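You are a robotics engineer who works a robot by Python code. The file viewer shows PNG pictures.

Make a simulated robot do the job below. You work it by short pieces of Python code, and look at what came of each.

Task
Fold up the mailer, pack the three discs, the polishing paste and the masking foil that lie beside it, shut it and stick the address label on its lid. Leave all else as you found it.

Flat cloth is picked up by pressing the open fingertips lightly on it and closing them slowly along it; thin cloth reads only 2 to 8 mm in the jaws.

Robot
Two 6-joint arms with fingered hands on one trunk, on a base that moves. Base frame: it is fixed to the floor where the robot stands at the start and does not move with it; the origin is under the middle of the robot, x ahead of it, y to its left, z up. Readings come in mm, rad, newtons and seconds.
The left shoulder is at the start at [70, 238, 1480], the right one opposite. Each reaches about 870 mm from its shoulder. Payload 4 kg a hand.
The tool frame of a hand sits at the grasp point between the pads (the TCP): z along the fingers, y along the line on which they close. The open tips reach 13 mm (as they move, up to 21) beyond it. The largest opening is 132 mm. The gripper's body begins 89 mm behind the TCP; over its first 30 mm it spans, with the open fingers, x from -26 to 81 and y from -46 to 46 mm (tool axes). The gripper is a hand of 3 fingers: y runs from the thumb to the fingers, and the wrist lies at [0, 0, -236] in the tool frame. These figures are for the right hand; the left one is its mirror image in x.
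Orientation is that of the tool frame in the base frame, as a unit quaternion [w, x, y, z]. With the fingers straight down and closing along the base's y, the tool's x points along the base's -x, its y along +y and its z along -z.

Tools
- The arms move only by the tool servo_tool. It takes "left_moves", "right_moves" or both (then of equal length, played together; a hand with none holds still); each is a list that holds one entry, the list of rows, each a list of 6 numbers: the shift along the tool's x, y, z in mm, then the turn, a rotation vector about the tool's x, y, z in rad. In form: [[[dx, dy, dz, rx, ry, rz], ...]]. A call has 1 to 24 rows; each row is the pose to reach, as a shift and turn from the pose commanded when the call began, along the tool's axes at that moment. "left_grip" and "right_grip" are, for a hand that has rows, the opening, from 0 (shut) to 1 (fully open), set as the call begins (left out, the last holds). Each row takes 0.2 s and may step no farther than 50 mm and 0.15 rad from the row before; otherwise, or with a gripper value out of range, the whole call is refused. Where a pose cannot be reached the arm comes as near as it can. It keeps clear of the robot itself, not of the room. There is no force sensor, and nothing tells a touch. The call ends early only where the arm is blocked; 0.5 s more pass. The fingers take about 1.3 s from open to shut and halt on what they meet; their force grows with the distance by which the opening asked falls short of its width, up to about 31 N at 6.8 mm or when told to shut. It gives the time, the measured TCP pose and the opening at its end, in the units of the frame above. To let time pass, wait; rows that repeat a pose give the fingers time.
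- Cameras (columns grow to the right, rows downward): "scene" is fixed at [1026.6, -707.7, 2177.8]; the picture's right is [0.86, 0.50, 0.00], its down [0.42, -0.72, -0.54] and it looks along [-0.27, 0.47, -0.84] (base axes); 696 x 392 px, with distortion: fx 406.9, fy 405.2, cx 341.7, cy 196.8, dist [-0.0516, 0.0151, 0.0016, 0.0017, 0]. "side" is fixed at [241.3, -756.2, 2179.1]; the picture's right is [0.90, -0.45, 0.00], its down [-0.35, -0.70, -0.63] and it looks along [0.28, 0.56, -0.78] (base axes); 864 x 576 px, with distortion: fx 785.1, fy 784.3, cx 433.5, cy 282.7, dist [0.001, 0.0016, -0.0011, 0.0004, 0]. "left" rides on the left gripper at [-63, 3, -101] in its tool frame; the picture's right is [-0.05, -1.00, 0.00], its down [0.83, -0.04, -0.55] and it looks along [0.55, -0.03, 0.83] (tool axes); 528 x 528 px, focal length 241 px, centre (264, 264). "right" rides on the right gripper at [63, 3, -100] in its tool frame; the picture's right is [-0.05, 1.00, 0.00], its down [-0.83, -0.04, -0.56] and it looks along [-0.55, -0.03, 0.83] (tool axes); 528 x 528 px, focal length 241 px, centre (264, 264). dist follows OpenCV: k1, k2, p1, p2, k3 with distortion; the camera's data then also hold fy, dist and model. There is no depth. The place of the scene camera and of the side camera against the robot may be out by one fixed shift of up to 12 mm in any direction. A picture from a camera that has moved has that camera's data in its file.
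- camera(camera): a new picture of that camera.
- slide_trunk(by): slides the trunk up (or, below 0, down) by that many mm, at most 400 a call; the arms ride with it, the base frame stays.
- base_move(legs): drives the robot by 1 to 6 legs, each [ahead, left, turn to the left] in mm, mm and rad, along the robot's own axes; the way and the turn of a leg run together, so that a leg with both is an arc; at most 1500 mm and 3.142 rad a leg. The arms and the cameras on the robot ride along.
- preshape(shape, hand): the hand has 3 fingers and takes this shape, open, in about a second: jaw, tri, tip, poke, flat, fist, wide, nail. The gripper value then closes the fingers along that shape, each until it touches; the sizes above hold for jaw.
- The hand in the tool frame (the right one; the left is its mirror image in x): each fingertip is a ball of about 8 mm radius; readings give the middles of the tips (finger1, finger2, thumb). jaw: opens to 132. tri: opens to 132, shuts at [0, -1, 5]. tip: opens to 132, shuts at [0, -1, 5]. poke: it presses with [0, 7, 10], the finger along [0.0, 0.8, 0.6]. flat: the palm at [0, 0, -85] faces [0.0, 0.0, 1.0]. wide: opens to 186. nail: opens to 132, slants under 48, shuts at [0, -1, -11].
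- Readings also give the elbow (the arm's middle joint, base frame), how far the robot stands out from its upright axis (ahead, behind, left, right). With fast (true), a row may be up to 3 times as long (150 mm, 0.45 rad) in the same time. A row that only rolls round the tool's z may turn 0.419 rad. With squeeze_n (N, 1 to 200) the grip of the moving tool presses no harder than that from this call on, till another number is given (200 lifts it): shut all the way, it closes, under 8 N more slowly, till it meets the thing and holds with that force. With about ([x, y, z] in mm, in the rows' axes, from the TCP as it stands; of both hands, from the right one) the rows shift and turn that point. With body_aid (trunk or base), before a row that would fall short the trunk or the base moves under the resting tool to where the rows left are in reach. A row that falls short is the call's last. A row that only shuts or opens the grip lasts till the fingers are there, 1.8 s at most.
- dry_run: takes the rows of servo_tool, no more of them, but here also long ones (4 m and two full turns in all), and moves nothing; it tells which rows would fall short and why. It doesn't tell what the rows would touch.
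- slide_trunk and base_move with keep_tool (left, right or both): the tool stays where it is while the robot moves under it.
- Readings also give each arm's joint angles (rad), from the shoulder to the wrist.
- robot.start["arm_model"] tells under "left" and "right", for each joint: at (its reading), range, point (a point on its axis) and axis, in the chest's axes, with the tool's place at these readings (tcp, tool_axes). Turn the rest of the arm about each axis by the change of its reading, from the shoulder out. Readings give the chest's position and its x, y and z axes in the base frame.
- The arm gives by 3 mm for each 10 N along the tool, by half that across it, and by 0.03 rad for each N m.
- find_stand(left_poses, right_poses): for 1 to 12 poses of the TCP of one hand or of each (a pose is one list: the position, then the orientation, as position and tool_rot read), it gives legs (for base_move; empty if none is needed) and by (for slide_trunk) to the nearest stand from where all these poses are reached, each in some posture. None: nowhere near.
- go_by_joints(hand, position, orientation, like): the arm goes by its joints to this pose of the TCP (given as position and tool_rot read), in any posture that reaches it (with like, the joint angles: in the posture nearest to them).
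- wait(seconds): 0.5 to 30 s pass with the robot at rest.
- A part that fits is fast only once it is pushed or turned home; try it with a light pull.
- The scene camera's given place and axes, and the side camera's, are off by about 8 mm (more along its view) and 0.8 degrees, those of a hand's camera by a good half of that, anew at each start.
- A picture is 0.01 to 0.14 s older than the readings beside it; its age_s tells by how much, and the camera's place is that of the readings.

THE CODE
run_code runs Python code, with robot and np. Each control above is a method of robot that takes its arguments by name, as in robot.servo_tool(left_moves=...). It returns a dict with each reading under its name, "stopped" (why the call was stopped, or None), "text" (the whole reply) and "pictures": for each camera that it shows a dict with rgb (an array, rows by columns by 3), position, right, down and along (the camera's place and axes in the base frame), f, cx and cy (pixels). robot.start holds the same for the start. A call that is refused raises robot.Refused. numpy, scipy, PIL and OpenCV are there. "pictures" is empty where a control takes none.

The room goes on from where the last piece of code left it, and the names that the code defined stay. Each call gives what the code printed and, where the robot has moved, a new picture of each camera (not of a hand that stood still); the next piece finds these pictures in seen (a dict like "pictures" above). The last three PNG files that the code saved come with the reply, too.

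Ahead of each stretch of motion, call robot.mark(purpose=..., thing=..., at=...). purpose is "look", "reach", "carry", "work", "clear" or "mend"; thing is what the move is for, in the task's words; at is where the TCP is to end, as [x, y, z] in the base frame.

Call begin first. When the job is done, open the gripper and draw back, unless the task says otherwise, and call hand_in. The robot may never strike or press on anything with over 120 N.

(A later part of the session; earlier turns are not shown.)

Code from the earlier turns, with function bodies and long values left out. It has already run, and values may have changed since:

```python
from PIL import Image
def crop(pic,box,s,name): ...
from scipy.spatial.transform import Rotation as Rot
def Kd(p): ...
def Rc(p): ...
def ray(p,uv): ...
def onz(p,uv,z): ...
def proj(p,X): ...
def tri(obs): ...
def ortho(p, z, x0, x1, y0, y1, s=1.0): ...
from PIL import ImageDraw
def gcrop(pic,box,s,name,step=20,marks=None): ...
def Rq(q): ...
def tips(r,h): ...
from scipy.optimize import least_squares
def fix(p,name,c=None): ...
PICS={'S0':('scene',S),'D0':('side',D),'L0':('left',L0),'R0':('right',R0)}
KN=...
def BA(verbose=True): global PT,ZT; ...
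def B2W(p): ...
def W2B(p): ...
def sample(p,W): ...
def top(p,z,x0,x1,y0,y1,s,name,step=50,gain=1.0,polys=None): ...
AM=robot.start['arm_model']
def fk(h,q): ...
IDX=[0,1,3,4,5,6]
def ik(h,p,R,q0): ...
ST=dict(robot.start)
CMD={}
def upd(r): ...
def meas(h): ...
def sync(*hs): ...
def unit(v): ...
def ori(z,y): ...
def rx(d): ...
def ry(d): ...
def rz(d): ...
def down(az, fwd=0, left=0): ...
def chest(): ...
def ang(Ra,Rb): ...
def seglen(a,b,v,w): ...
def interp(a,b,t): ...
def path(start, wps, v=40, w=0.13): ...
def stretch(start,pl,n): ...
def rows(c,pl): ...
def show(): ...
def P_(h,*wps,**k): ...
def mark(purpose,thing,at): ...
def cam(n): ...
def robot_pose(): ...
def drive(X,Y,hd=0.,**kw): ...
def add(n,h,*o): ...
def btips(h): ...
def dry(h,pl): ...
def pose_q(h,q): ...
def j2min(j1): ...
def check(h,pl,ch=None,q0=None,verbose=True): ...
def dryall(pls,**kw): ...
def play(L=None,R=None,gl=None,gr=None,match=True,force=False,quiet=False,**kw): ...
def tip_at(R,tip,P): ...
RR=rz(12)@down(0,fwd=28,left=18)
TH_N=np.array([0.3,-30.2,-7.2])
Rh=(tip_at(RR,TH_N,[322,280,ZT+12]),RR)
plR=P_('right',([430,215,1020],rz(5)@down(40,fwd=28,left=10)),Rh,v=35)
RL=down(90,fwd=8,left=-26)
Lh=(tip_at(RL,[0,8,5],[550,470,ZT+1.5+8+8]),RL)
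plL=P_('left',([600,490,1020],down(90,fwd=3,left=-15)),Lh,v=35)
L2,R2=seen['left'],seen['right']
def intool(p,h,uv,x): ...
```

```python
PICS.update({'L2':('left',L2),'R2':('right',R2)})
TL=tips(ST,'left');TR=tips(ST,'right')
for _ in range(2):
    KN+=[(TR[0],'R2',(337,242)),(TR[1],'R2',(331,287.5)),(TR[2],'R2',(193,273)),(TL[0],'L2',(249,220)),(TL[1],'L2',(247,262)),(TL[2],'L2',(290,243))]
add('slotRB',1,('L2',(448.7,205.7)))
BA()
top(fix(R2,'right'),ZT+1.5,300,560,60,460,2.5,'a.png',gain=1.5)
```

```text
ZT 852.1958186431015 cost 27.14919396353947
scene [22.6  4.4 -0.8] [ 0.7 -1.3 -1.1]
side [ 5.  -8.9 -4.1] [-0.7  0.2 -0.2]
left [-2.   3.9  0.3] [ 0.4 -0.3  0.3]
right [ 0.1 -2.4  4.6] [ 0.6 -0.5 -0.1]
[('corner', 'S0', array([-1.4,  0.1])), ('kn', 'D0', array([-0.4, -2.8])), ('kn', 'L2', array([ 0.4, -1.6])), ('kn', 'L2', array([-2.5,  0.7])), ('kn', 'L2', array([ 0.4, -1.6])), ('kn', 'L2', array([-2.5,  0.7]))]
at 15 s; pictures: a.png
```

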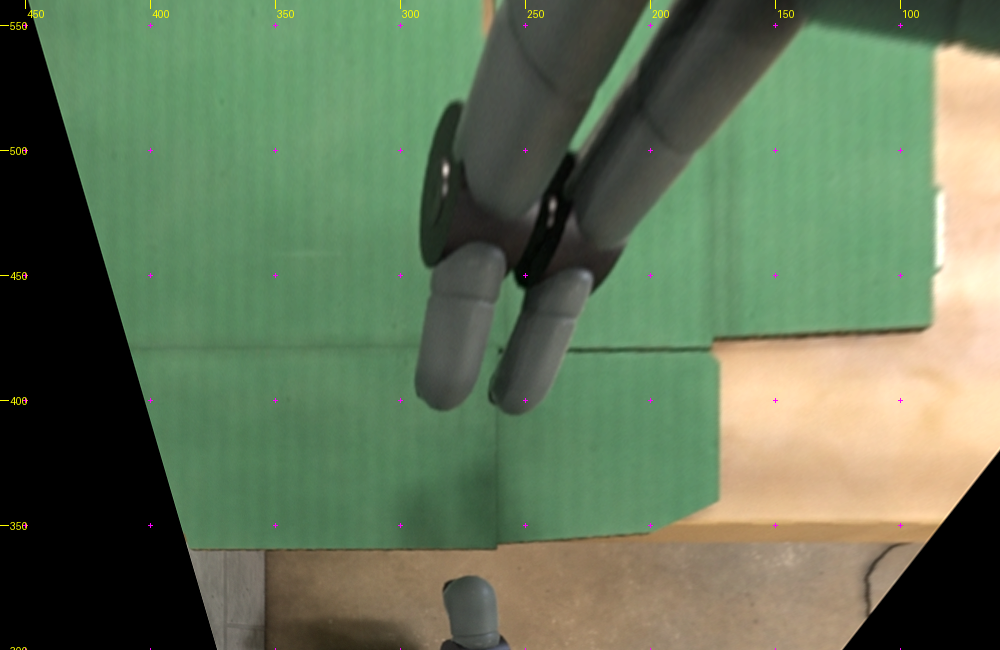

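```python
RL=down(90,fwd=3,left=-26)
mark('work','mailer',[550,465,866])
play(L=P_('left',(tip_at(RL,[0,8,4.6],[550,467,ZT+1.5+8-2.5]),RL),v=5))
print(btips('left'),ST['left_fingertips'])
```

```text
left p [550.1 462.1 866. ] cmd-meas [-0.4 -0.3  0.8] dang 0.3 w 0.0 q [0.37, -0.119, 0.0, 0.922, 0.361, -1.239, 1.517]
right p [352.7 280.5 867.3] cmd-meas [ 0.1  0.3 -0.3] dang 0.0 w 42.7 q [-0.531, -0.154, 0.0, 1.796, 0.367, -0.894, -0.408]
[[562.4 459.9 864.6]
 [538.4 459.5 862.7]
 [549.9 461.8 864.6]] [[-12.2, -1.4, 2.8], [11.9, -0.9, 3.5], [0.3, 0.4, 1.4]]
at 16 s; pictures: scene, left, side
```

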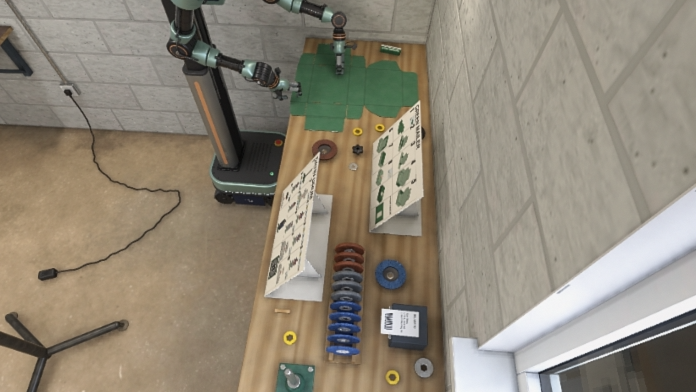

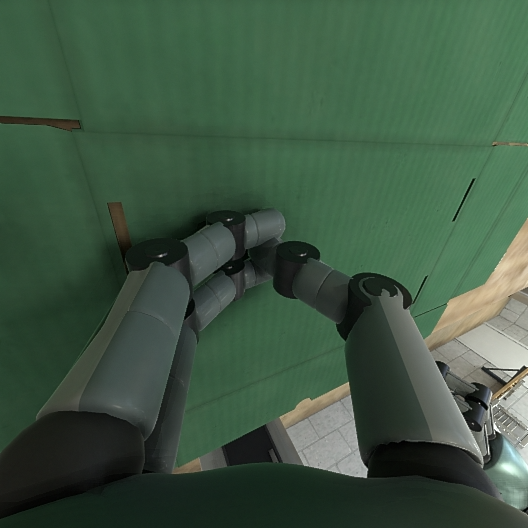

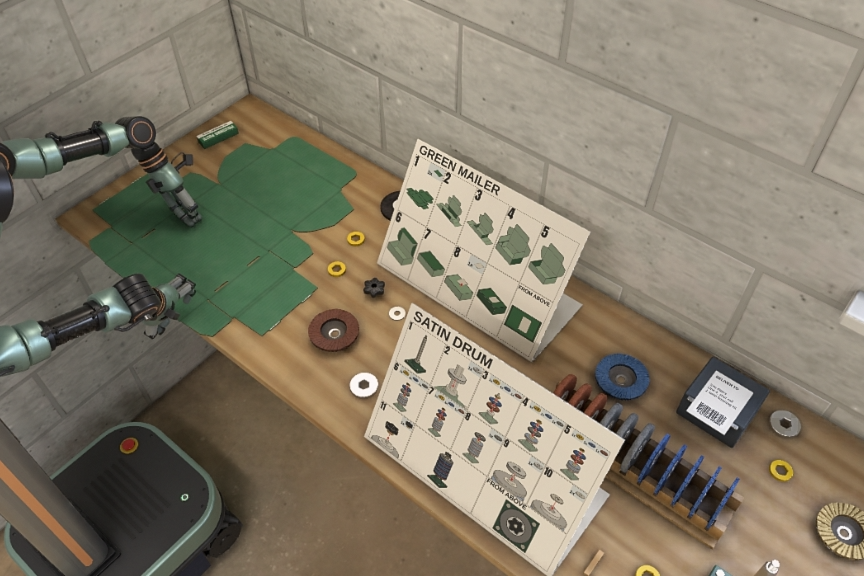

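```python
play(L=P_('left',(CMD['left'][0]+[0,0,-6.5],None),v=4))
print(btips('left'),ST['left_fingertips'])
```

```text
left p [550.4 461.  862.8] cmd-meas [-0.6  0.8 -2.5] dang 0.1 w 0.0 q [0.382, -0.115, 0.0, 0.89, 0.368, -1.22, 1.508]
right p [352.1 280.5 867.5] cmd-meas [ 0.7  0.3 -0.5] dang 0.0 w 42.7 q [-0.529, -0.152, 0.0, 1.794, 0.367, -0.894, -0.408]
[[562.7 458.8 861.5]
 [538.9 457.2 860.1]
 [550.2 459.4 862.6]] [[-12.2, -1.4, 2.8], [11.7, -2.2, 3.5], [0.2, -1.3, 0.9]]
at 16 s; pictures: scene, left, side
```

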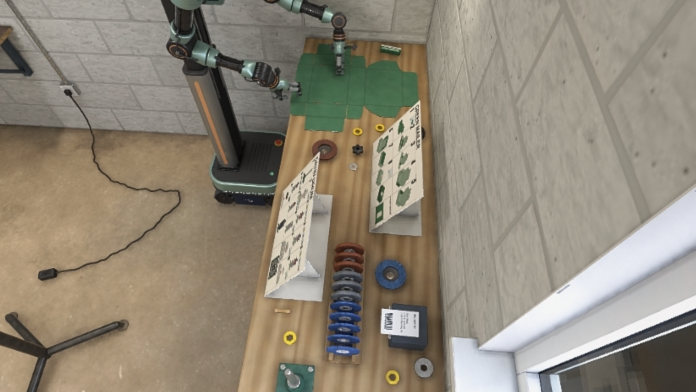

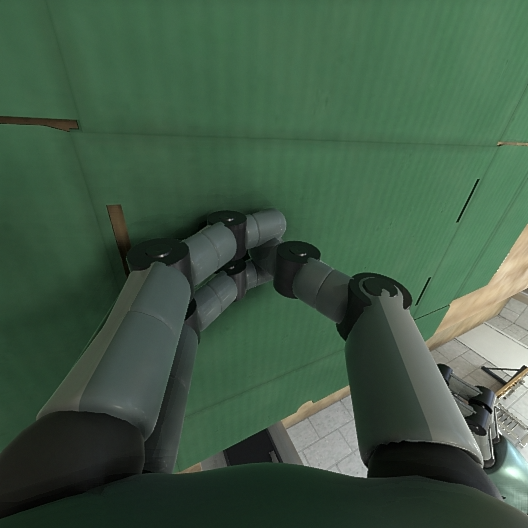

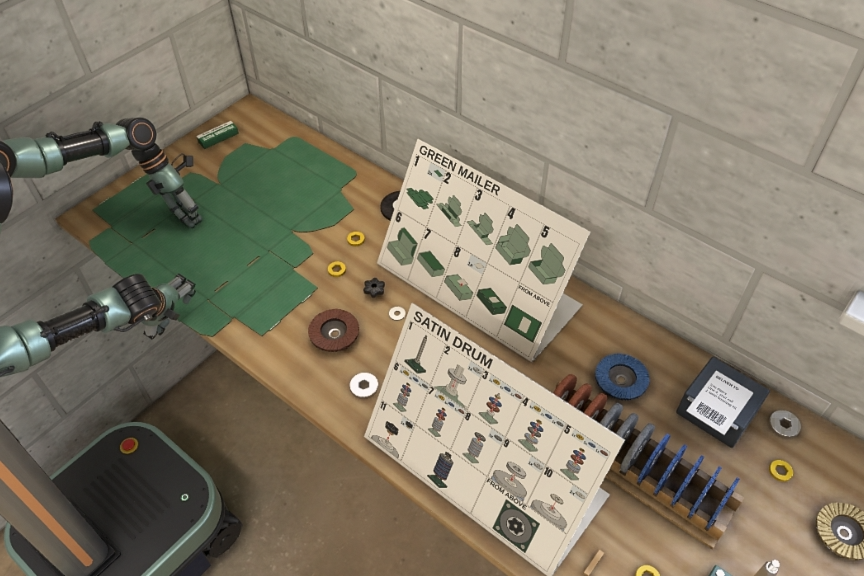

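```python
ZT=851.3; ZC=ZT+1.5
sync('right')
TH_N=np.array([0.3,-29.5,-13])
XF=420.5
def fw(th,r=62,Y=285,off=8.75):
    t=np.radians(th); return np.array([XF-r*np.cos(t)-off*np.sin(t),Y,ZT+.75+r*np.sin(t)-off*np.cos(t)])
pts=[([327,283,ZT-10],20),([344,284,ZT-10.5],12),([345,284,ZT-2],6),([348,284,ZT+7],6),(fw(20,64),8),(fw(32),14),(fw(45),14)]
plR=P_('right',*[(tip_at(RR,TH_N,p),RR,v) for p,v in pts])
check('right',plR)
mark('work','mailer',plR[-1][0])
play(R=plR); print(btips('right'))
```

```text
right n 13 ikerr 0.0 margin 0.22 self -0.03 |j6|>0.83 jump 0.07 armYmax 283 armZmin 986 q [-0.4, -0.18, 0.0, 1.78, 0.3, -1.0, -0.35]
right hand would fall short: row 10, 11, 12, 13 (row 10: the arm would meet the robot's body; short by 6.0 mm and 0.0 rad; no clear posture reaches the last pose from here; it does with the base 71.0 mm ahead and 71.0 to the left; it does with the tool turned by [0.052, 0.209, 0.14] rad about the base axes; with body_aid the robot looks for a place from which the rows are in reach)
right fingertips at the last pose, as now bent (base frame): [[266.0, 445.0, 919.0], [279.0, 426.0, 912.0], [224.0, 410.0, 889.0]]
right n 13 ikerr 0.0 margin 0.22 self -0.03 |j6|>0.83 jump 0.07 armYmax 283 armZmin 986 q [-0.4, -0.18, 0.0, 1.78, 0.3, -1.0, -0.35]
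Traceback (most recent call last):
  File "code22", line 12, in <module>
    play(R=plR); print(btips('right'))
    ~~~~^^^^^^^
  File "code16", line 25, in play
    if 'fall short' in t: print(t); [check(h,pls[h]) for h in pls]; raise Exception('dry run not ok')
                                                                    ^^^^^^^^^^^^^^^^^^^^^^^^^^^^^^^^^
Exception: dry run not ok
at 16 s; pictures: scene, side
```

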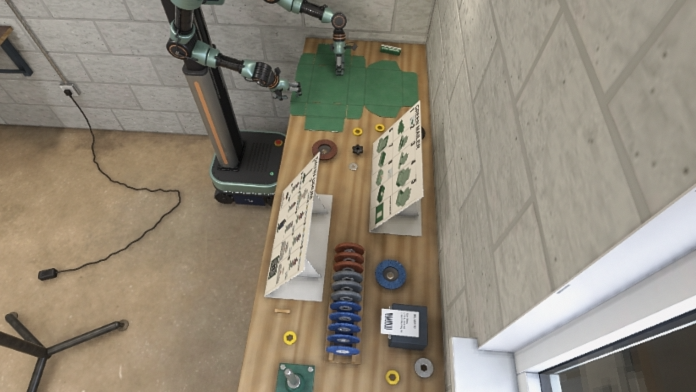

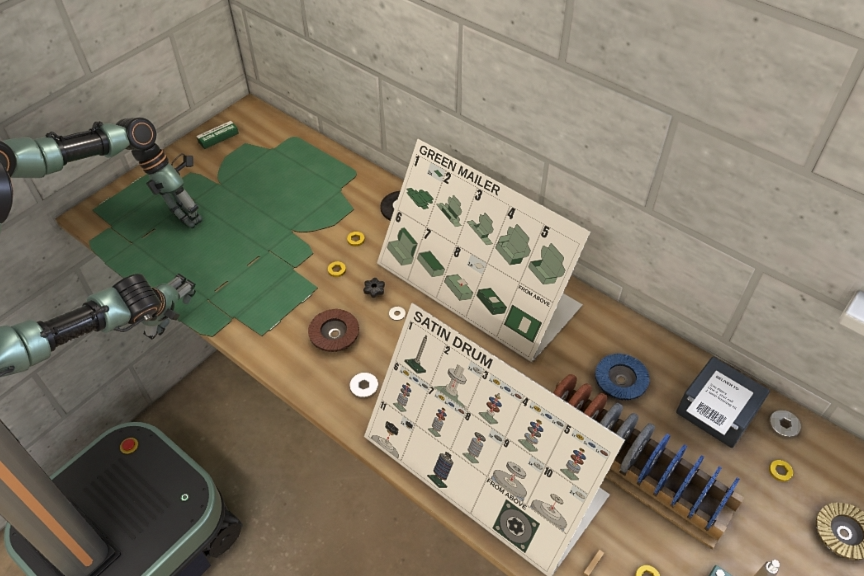

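```python
RR2=rz(12)@down(0,fwd=28,left=23)
plR=P_('right',*[(tip_at(RR if i<2 else RR2,TH_N,p),RR if i<2 else RR2,v) for i,(p,v) in enumerate(pts)])
check('right',plR)
play(R=plR); print(btips('right'))
```

```text
right n 13 ikerr 0.0 margin 0.25 self -0.00 |j6|>0.83 jump 0.07 armYmax 274 armZmin 986 q [-0.38, -0.12, 0.0, 1.75, 0.44, -1.02, -0.34]
left p [555.7 459.2 870.1] cmd-meas [-5.9  2.7 -9.8] dang 0.7 w 0.0 q [0.387, -0.115, 0.0, 0.899, 0.377, -1.227, 1.508]
right p [401.4 288.1 892.4] cmd-meas [ 0.8  2.5 -0.6] dang 0.2 w 42.3 q [-0.387, -0.112, 0.0, 1.768, 0.449, -1.014, -0.344]
[[422.4 294.2 918.9]
 [426.8 272.4 909.3]
 [370.3 282.2 890.7]]
at 19 s; pictures: scene, right, left, side
```

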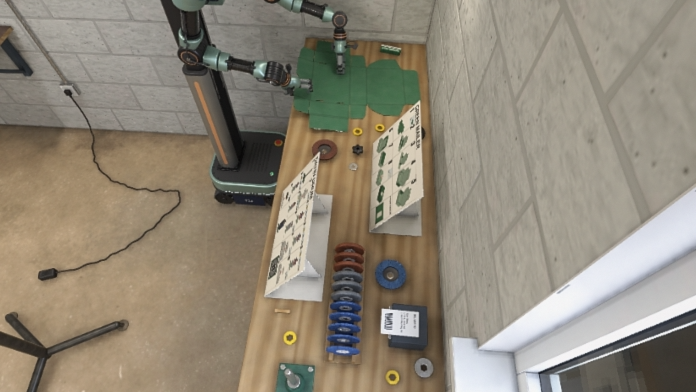

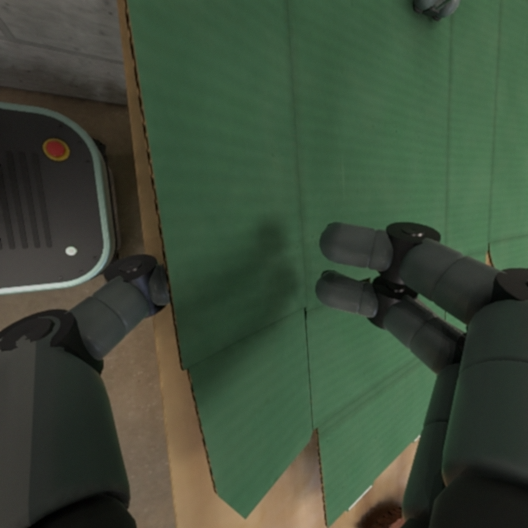

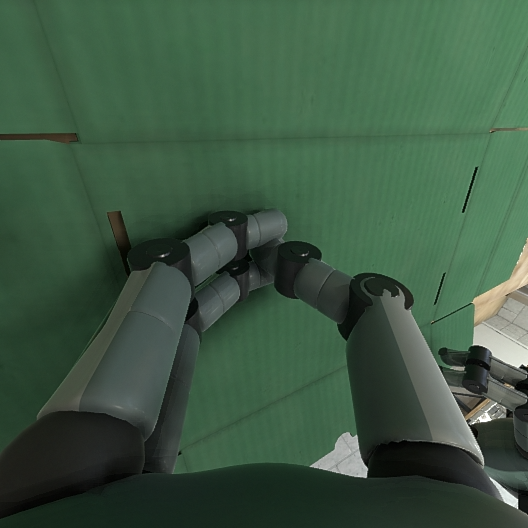

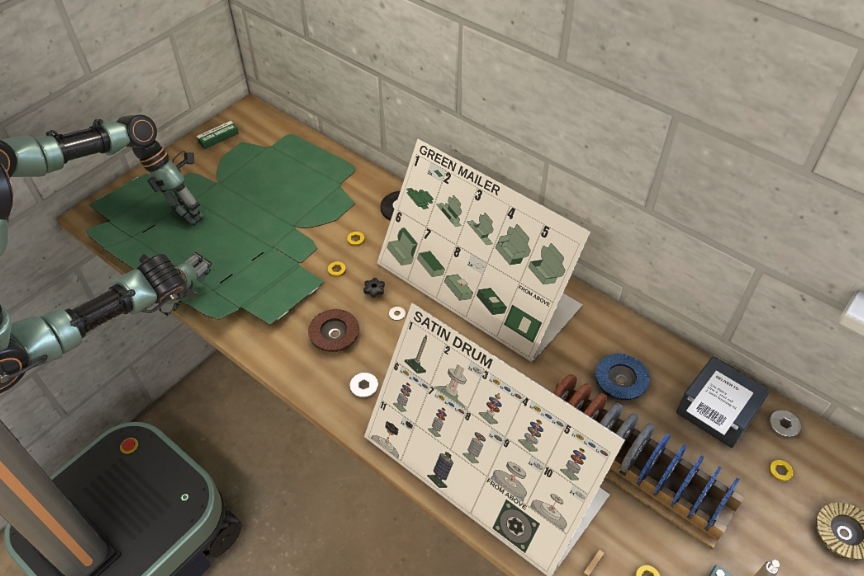

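```python
def HT(R=np.eye(3),t=(0,0,0)):
    M=np.eye(4);M[:3,:3]=R;M[:3,3]=t;return M
def hinge(pt,axis,deg):
    R=Rot.from_rotvec(np.array(axis,float)*np.radians(deg)).as_matrix(); pt=np.array(pt,float); return HT(R,pt-R@pt)
A_,B_=88.5,132.5
def mirror(pl): return [(x,-y) for x,y in pl]
PAN={ # name:(parent, hinge point, axis, outline)   flat coordinates
'base':(None,None,None,[(-A_,-B_),(A_,-B_),(A_,B_),(-A_,B_)]),
'F':('base',(-A_,0,0),(0,1,0),[(-A_,-129.3),(-165.5,-129.3),(-165.5,129.3),(-A_,129.3)]),
'K':('base',(A_,0,0),(0,-1,0),[(A_,-129.3),(167,-129.3),(167,129.3),(A_,129.3)]),
'lid':('K',(167,0,0),(0,-1,0),[(167,-122),(342,-122),(342,122),(167,122)]),
'tuck':('lid',(342,0,0),(0,-1,0),[(342,-119.5),(402,-117),(411,-113),(414,-104),(414,104),(411,113),(402,117),(342,119.5)])}
for s,sg in (('L',1),('R',-1)):
    m=(lambda pl:pl) if sg>0 else mirror
    PAN['eF'+s]=('F',(0,129.3*sg,0),(sg,0,0),m([(-91.5,129.3),(-91.5,211),(-95,214),(-149,214),(-160,191),(-164,129.3)]))
    PAN['eK'+s]=('K',(0,129.3*sg,0),(sg,0,0),m([(91.5,129.3),(91.5,211),(95,214),(149,214),(161,191),(165,129.3)]))
    PAN['S'+s]=('base',(0,B_*sg,0),(sg,0,0),m([(-89.5,B_),(-89.5,210.5),(89.5,210.5),(89.5,B_)]))
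    PAN['sp'+s]=('S'+s,(0,210.5*sg,0),(sg,0,0),m([(-85,210.5),(-85,217.5),(85,217.5),(85,210.5)]))
    PAN['I'+s]=('sp'+s,(0,217.5*sg,0),(sg,0,0),m([(-85,217.5),(-83,293.5),(-61,293.5),(-60,297),(-35,297),(-34,293.5),(34,293.5),(35,297),(60,297),(61,293.5),(83,293.5),(85,217.5)]))
    PAN['W'+s]=('lid',(0,122*sg,0),(sg,0,0),m([(170,122),(174,139),(188,158),(215,177),(243,191),(312,191),(335,122)]))
M0=dict(x=510.,y=396.5,z=ZC-.75,rx=0.,ry=0.,rz=0.4,**{k:0. for k in PAN if k!='base'})
def frames(m):
    Fm={'base':HT(rz(m['rz'])@ry(m['ry'])@rx(m['rx']),(m['x'],m['y'],m['z']))}
    def get(k):
        if k not in Fm:
            par,pt,ax,_=PAN[k]; Fm[k]=get(par)@hinge(pt,ax,m[k])
        return Fm[k]
    for k in PAN: get(k)
    return Fm
def mp(m,k,xy,Fm=None,z=0.):
    Fm=Fm or frames(m); return (Fm[k]@np.array([xy[0],xy[1],z,1.]))[:3]
def overlay(p,m,box,s,name,gain=1.0,step=20,only=None,col=(255,60,60)):
    rgb=np.clip(p['rgb']*float(gain),0,255).astype(np.uint8)
    gcrop(rgb,box,s,name,step=step); im=Image.open(name); d=ImageDraw.Draw(im); Fm=frames(m)
    for k,(par,pt,ax,ol) in PAN.items():
        if only and k not in only: continue
        Pw=np.array([mp(m,k,q,Fm) for q in ol+[ol[0]]])
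        for a,b in zip(Pw[:-1],Pw[1:]):
            seg=B2W(np.linspace(a,b,8)); zc=(seg-p['position'])@np.array(p['along']); seg=seg[zc>8]
            if len(seg)<2: continue
            uv=proj(p,seg); d.line([((u-box[0]+.5)*s,(v-box[1]+.5)*s) for u,v in uv],fill=col)
    im.save(name)
def fit(m,obs,free,prior=None):
    # obs: (picture, panel, flat xy, uv)
    def res(x):
        mm=dict(m); mm.update(zip(free,x)); Fm=frames(mm); r=[]
        for p,k,xy,uv in obs: r+=list(proj(p,B2W(mp(mm,k,xy,Fm)))[0]-uv)
        r+=list((x-np.array([m[f] for f in free]))*0.01)
        return np.array(r)
    s=least_squares(res,[m[f] for f in free],loss='soft_l1'); mm=dict(m); mm.update(zip(free,map(float,s.x)))
    print({f:round(mm[f],1) for f in free},'res',np.round(s.fun[:2*len(obs)],1)); return mm
def look():
    global Lp,Rp,Dp,Sp
    Lp,Rp,Dp,Sp=cam('left'),cam('right'),cam('side'),cam('scene')
look()
overlay(Dp,M0,(70,110,370,350),4.5,'a.png',gain=1.3)
overlay(Rp,M0,(0,0,528,528),2,'b.png',gain=1.5)
overlay(Lp,M0,(0,0,528,528),2,'c.png',gain=1.5)
```

```text
at 19 s; pictures: a.png, b.png, c.png
```

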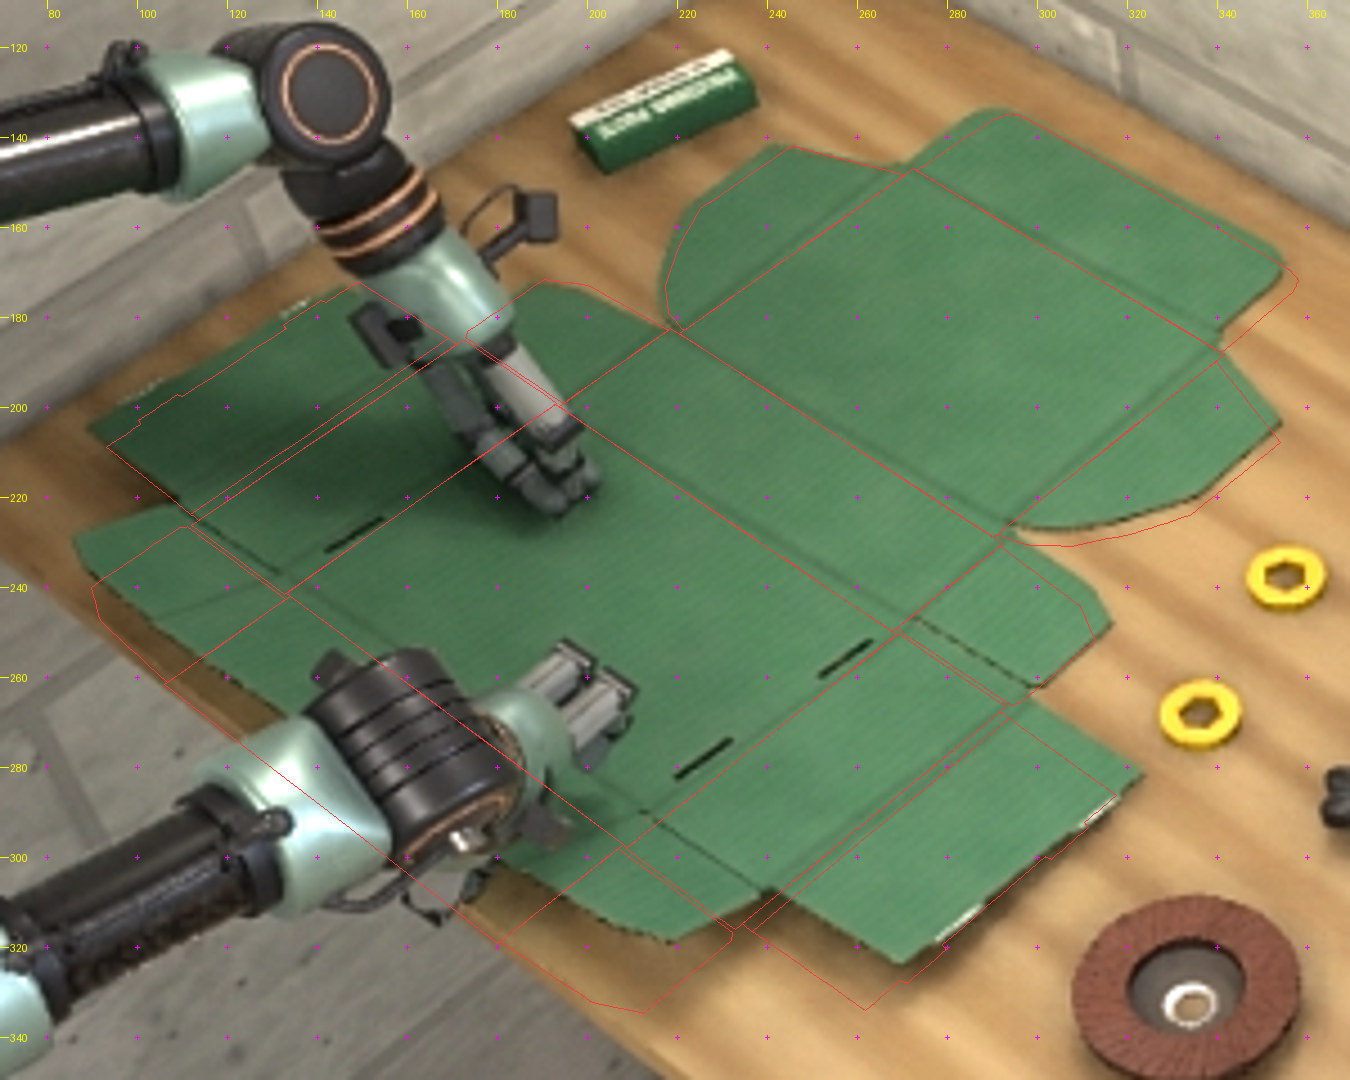

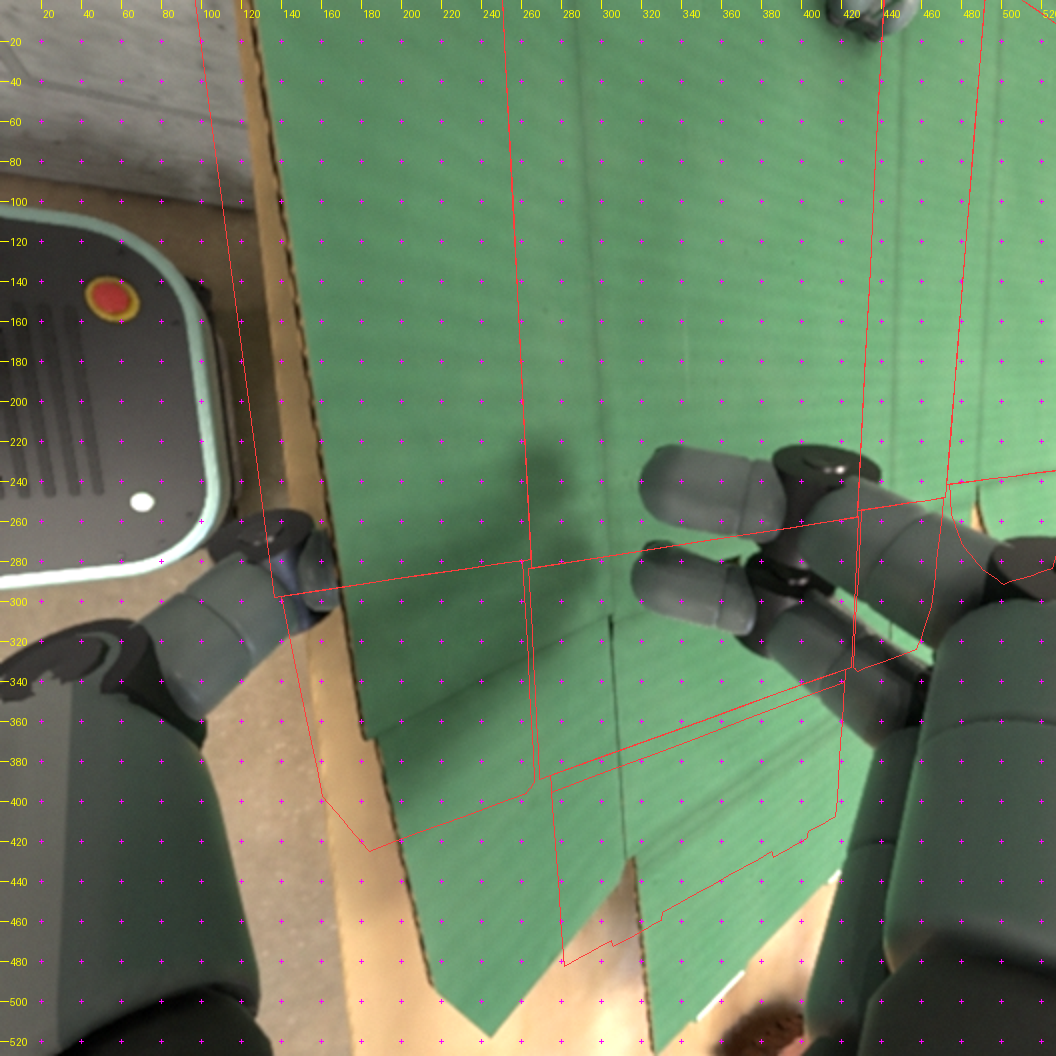

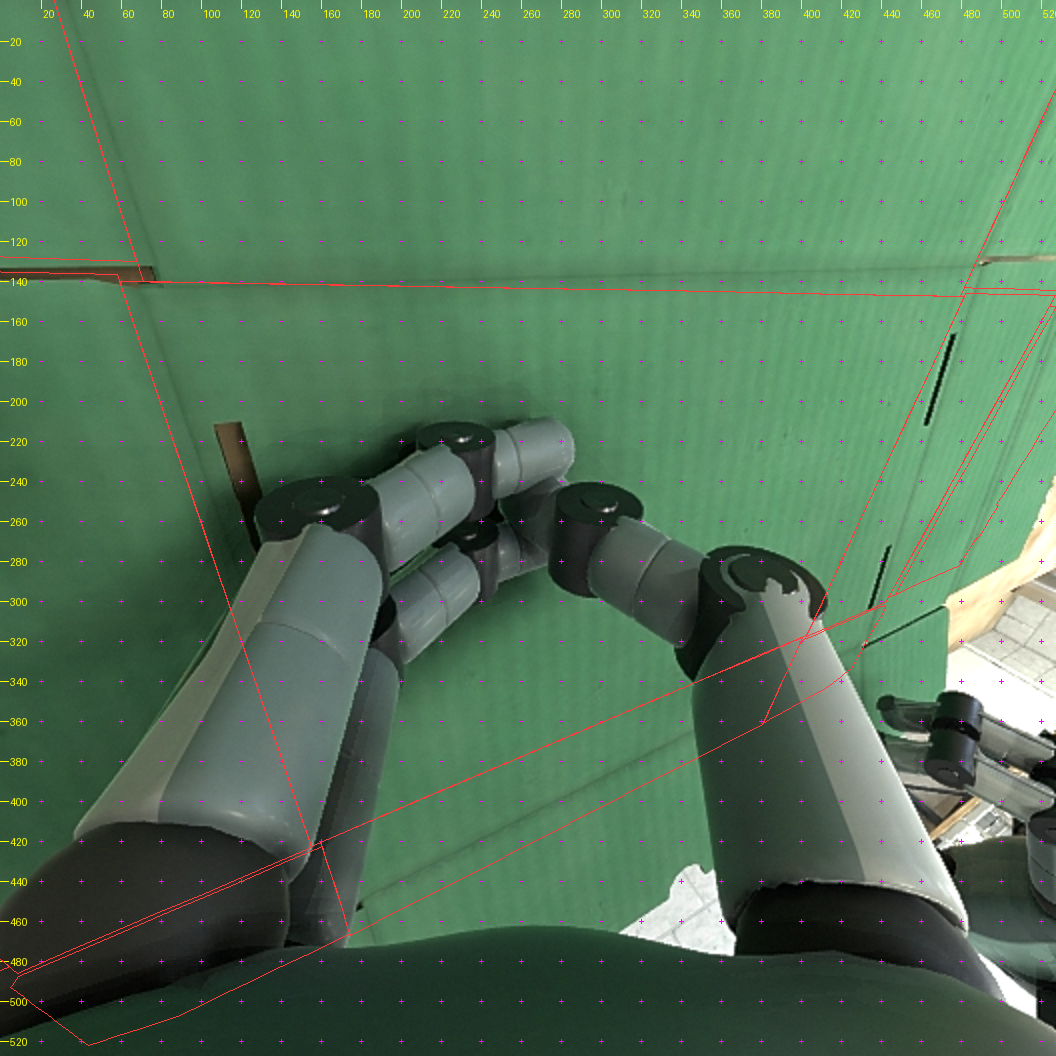

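```python
obs=[(Dp,'IR',(-83,-293.5),(270,323.5)),(Dp,'IR',(83,-293.5),(323.5,281.5)),(Dp,'IL',(-83,293.5),(88.7,204.3)),
(Dp,'eFL',(-149,214),(85.7,229.3)),(Dp,'eFR',(-149,-214),(218.7,319)),(Dp,'eKR',(149,-214),(316.7,248)),(Dp,'WR',(312,-191),(354.5,203.5)),(Dp,'WL',(312,191),(242,141.3)),
(Dp,'base',(88.5,-129.3),(273,246.7)),(Dp,'base',(-88.5,-129.3),(211.5,289.5)),(Dp,'base',(-88.5,129.3),(132,237)),(Dp,'lid',(168,-122),(293.7,226)),
(Rp,'F',(-165.5,-129.3),(182,369)),(Rp,'base',(-90,-129.3),(304.5,307)),(Rp,'eFR',(-149,-214),(244.5,517.5)),(Rp,'IR',(-83,-293.5),(326,527)),
(Lp,'base',(89,129.3),(77,140)),(Lp,'base',(89,-129.3),(491,131)),(Lp,'base',(-89,-129.3),(431,323)),(Lp,'base',(-89,129.3),(177,453))]
M=fit(M0,obs,['x','y','z','rx','ry','rz','F','K','lid','SL','SR'])
```

```text
{'x': 514.7, 'y': 388.8, 'z': 866.5, 'rx': -0.8, 'ry': 9.2, 'rz': 2.6, 'F': 12.4, 'K': 9.8, 'lid': 0.4, 'SL': 1.3, 'SR': 0.1} res [-0.8 -1.3  0.2 -0.1  1.3 -0.2  0.8 -1.3 -0.7 -2.3  0.3  0.   1.  -1.1  0.9  0.5 -1.3  1.3  0.8 -1.8  1.7 -0.8 -0.5  0.1  3.4 -3.2 -1.2 -2.7 -0.4 -0.4  0.9
 -1.2 11.9  4.6  0.8  3.4  5.9  3.3  6.8  0.1]
at 19 s; pictures: none, as the robot has not moved
```

```python
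print(fk('left',[0.387,-0.115,0.0,0.899,0.377,-1.227,1.508])[0]-fk('left',[0.382,-0.115,0.0,0.89,0.368,-1.22,1.508])[0])
def show():
    for h in ('left','right'):
        p,R=meas(h); print(h,'p',p,'cmd-meas',CMD[h][0]-p,'dang %.1f'%np.degrees(ang(R,CMD[h][1])),'w',ST[h+'_width'],'q',ST[h+'_joint angles'])
    cp,cR=chest(); print('chest',cp,np.round(np.degrees(Rot.from_matrix(cR).as_rotvec()),2).tolist())
show()
TS=np.array([0,-1,3.])  # shut tips
RL=down(90,fwd=0,left=-37)
plL=P_('left',(CMD['left'][0]+[0,0,48],None,16),(tip_at(RL,TS,[488,405,ZT+58]),RL,25))
check('left',plL)
mark('mend','mailer',plL[-1][0])
play(L=plL)
```

```text
[ 4.6 -1.8  5.9]
left p [555.7 459.2 870.1] cmd-meas [-5.9  2.7 -9.8] dang 0.7 w 0.0 q [0.387, -0.115, 0.0, 0.899, 0.377, -1.227, 1.508]
right p [401.4 288.1 892.4] cmd-meas [ 0.8  2.5 -0.6] dang 0.2 w 42.3 q [-0.387, -0.112, 0.0, 1.768, 0.449, -1.014, -0.344]
chest [  28.8  388.6 1479.1] [0.06, -0.01, 0.0]
left n 7 ikerr 0.0 margin 0.23 self -0.02 |j6|>1.26 jump 0.08 armYmax 662 armZmin 1034 q [0.18, -0.17, 0.0, 1.24, 0.48, -1.42, 1.53]
left p [491.7 408.4 910.4] cmd-meas [-3.7 -0.8  0.7] dang 0.3 w 0.0 q [0.169, -0.173, 0.0, 1.257, 0.483, -1.422, 1.527]
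right p [404.  288.6 892.6] cmd-meas [-1.9  1.9 -0.8] dang 0.4 w 46.4 q [-0.387, -0.115, 0.0, 1.772, 0.443, -1.018, -0.339]
chest [  31.1  391.1 1478.8] [0.0, 0.09, 0.01]
at 22 s; pictures: scene, right, left, side
```

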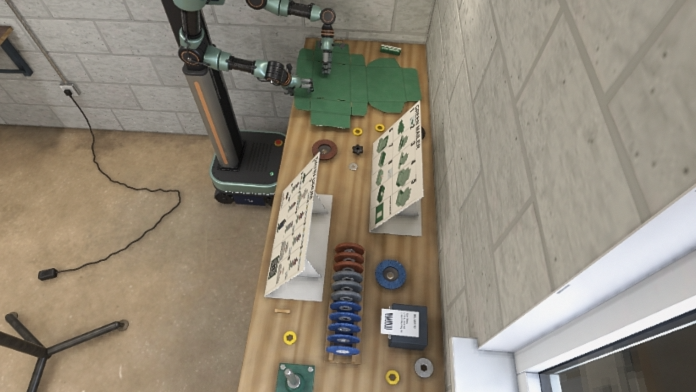

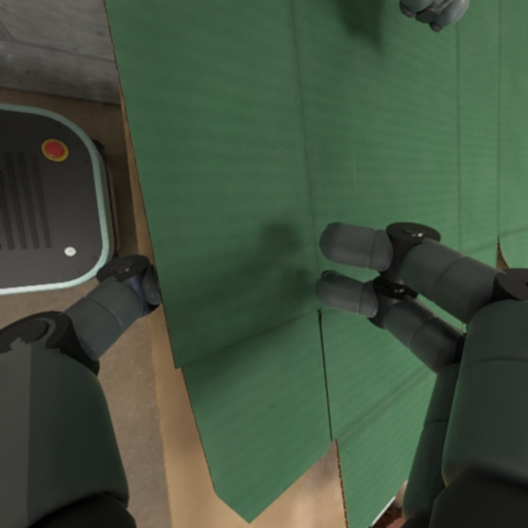

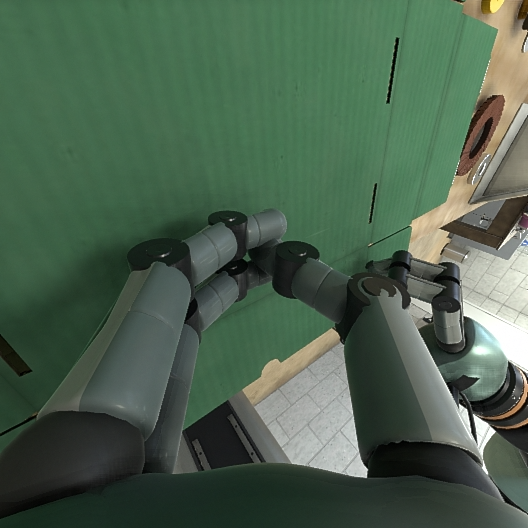

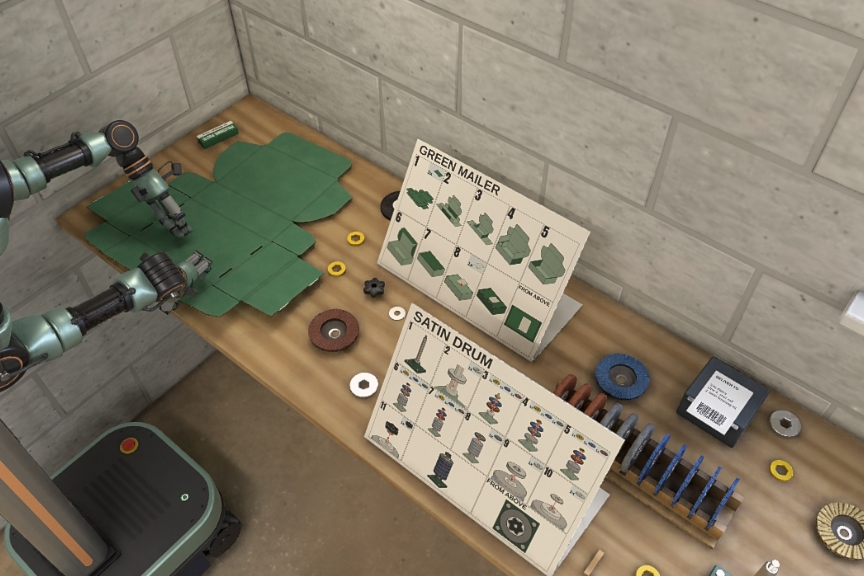

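```python
look()
gcrop(Dp,(70,110,370,350),4.5,'a.png')
gcrop(Rp,(0,0,528,528),2,'b.png')
gcrop(Lp,(0,0,528,528),2,'c.png')
print(btips('right'),ST['right_fingertips'])
```

```text
[[425.  294.7 919.2]
 [429.4 272.8 909.5]
 [370.2 284.6 887.5]] [[11.9, 30.5, -10.6], [-12.4, 30.2, -10.6], [0.9, -32.7, -10.9]]
at 24 s; pictures: a.png, b.png, c.png
```

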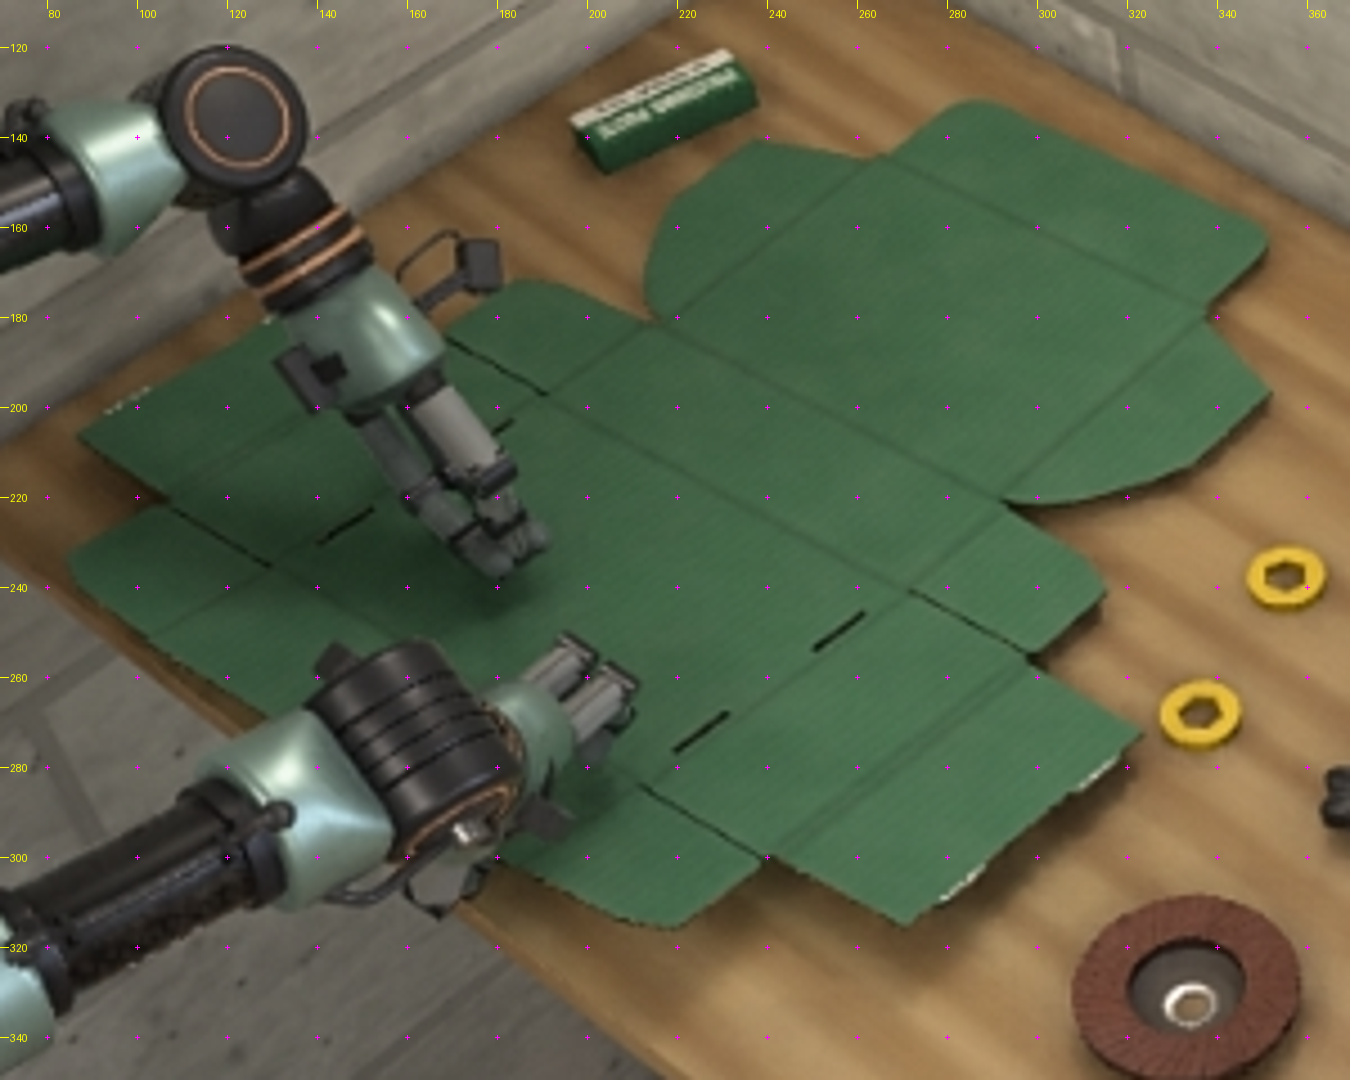

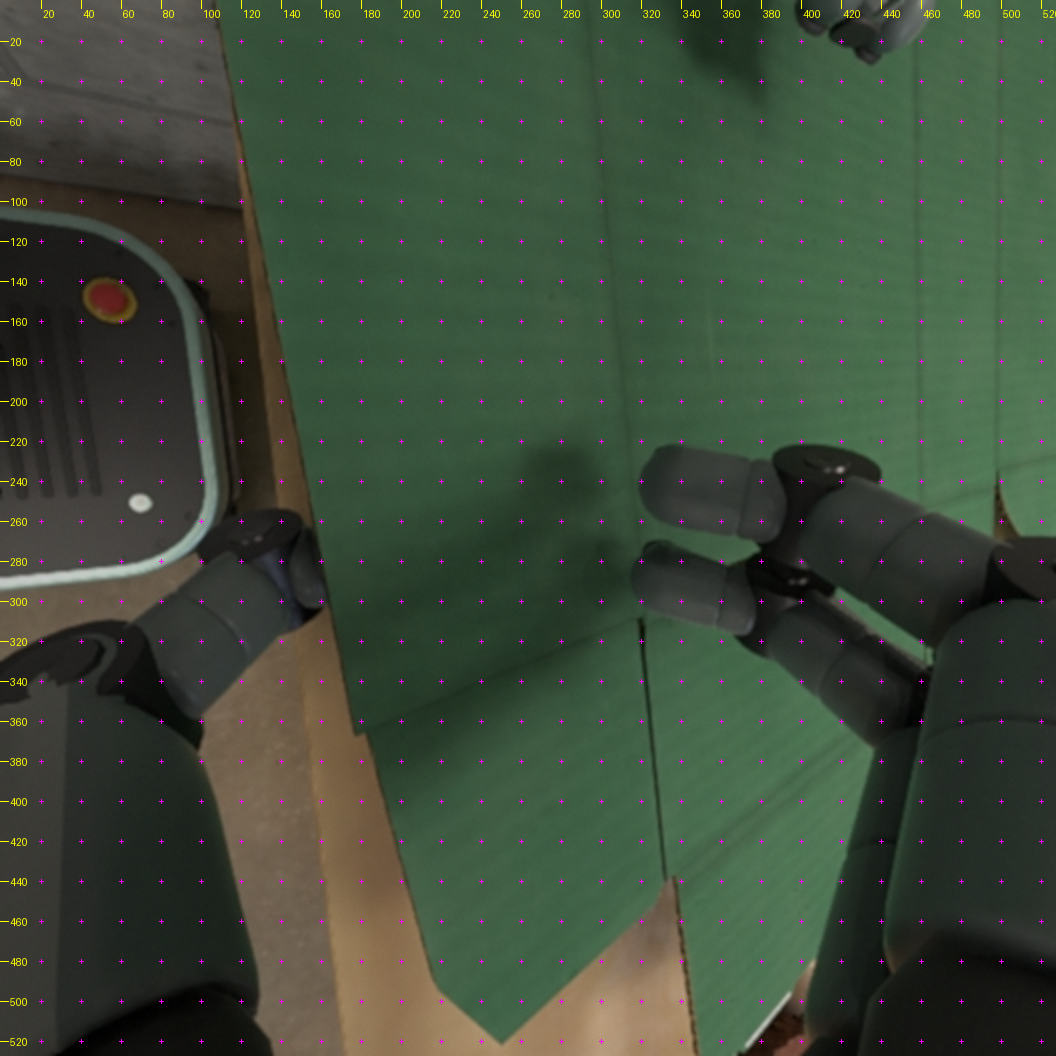

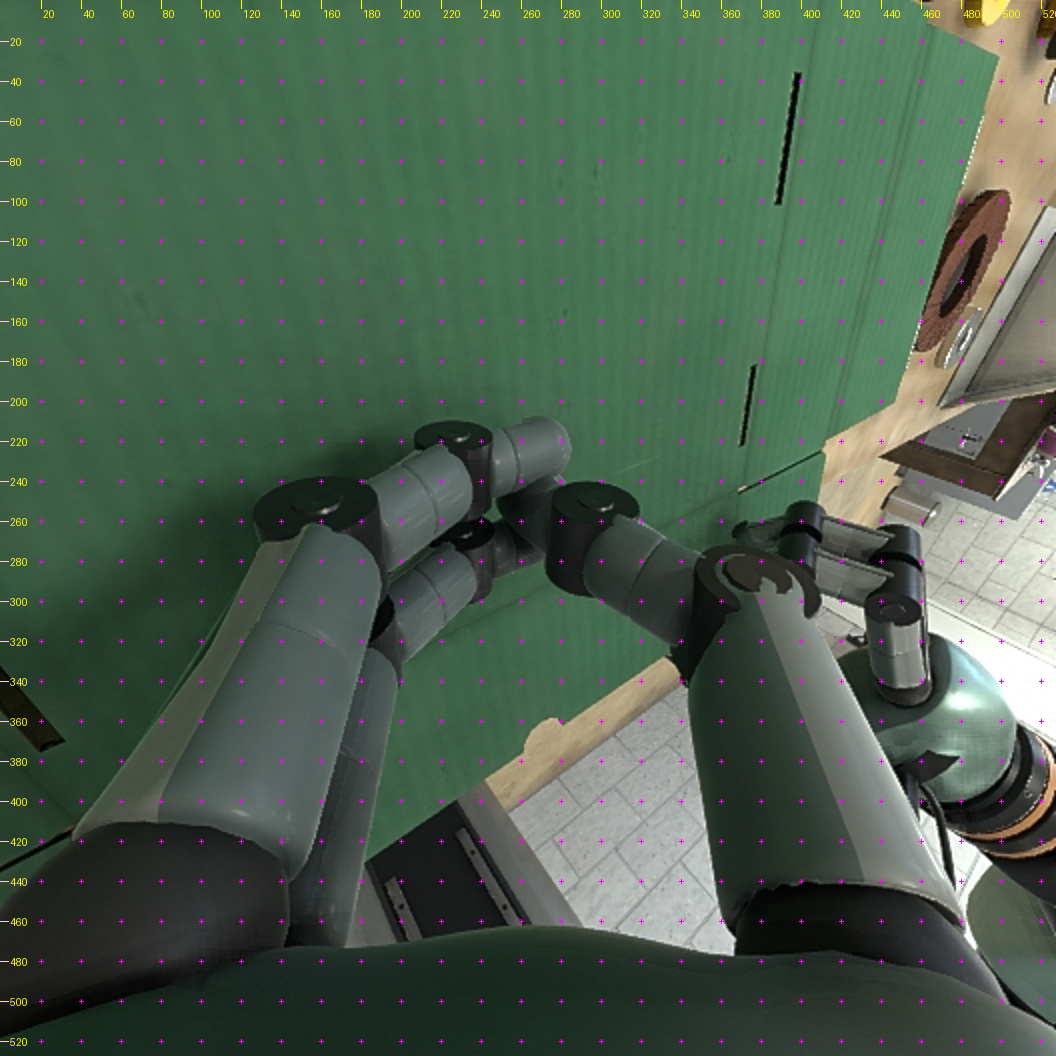

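```python
obs=[(Dp,'IR',(-83,-293.5),(270.5,315)),(Dp,'IR',(83,-293.5),(323.3,272.5)),(Dp,'IL',(-83,293.5),(86.7,206.3)),
(Dp,'eFL',(-149,214),(84.7,233)),(Dp,'eFR',(-149,-214),(219,315.5)),(Dp,'eKR',(149,-214),(315.3,241)),(Dp,'WR',(312,-191),(352.2,196.7)),(Dp,'WL',(312,191),(237,140.5)),
(Dp,'base',(89.5,-129.3),(271.5,240.7)),(Dp,'base',(-89.5,-129.3),(211.5,283.7)),(Dp,'base',(-89.5,129.3),(129.7,235.3)),(Dp,'base',(89.5,129.3),(191,197.3)),(Dp,'lid',(168,-122),(292,220.5)),
(Rp,'F',(-165.5,-129.3),(176.5,367)),(Rp,'base',(-90,-129.3),(319.5,308.5)),(Rp,'eFR',(-149,-214),(250,521)),
(Lp,'base',(-90,-129.3),(368.5,245)),(Lp,'base',(-90,129.3),(36,413.5)),(Lp,'IR',(83,-293.5),(499,28)),(Lp,'IR',(-83,-293.5),(446.5,200))]
M=fit(M,obs,['x','y','z','rx','ry','rz','F','K','lid'])
print(mp(M,'F',(-165.5,-110)),mp(M,'F',(-88.5,-110)),mp(M,'IL',(-83,293.5)),mp(M,'tuck',(414,104)),mp(M,'tuck',(414,-104)))
```

```text
{'x': 515.5, 'y': 394.6, 'z': 874.4, 'rx': -1.7, 'ry': 8.2, 'rz': 4.3, 'F': 3.7, 'K': 6.2, 'lid': 1.8} res [-0.2  0.1 -0.1  0.2 -0.7 -1.4 -0.7 -0.9  0.  -0.6  0.1  0.1  0.2 -0.3  0.5  0.1 -1.4  0.7  0.1 -0.3  1.1 -0.  -0.1  1.1 -1.2  0.1  5.7  0.1 -2.2 -1.7  0.1
 -2.2  1.5  2.8 14.2 -0.   0.7  1.8  2.2  2.7]
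[361.6 273.  906.1] [436.8 278.5 890.2] [411.  681.1 881.3] [919.1 530.3 854.8] [935.4 323.  860.9]
at 24 s; pictures: none, as the robot has not moved
```

```python
sync()
pL=tip_at(RL,TS,[488,402,ZC+8-8])
plL=P_('left',(pL,RL,6)); plR=P_('right',(CMD['right'][0]+[6,0,3],None))
mark('work','mailer',pL)
play(L=plL,R=plR); print(btips('left'),btips('right'))
```

```text
left p [491.2 404.6 863.7] cmd-meas [-3.2  0.  -9.1] dang 0.6 w 0.0 q [0.227, -0.159, 0.0, 1.021, 0.515, -1.258, 1.443]
right p [407.5 289.3 894.3] cmd-meas [ 2.5 -0.6  1.3] dang 0.4 w 46.3 q [-0.372, -0.115, 0.0, 1.765, 0.443, -1.021, -0.335]
chest [  29.6  389.5 1479.3] [0.03, -0.01, 0.0]
[[502.8 401.1 862.8]
 [479.4 400.6 862.5]
 [491.6 399.9 863.4]] [[428.4 295.5 920.9]
 [432.8 273.6 911.3]
 [373.9 285.3 888.7]]
at 27 s; pictures: scene, right, left, side
```

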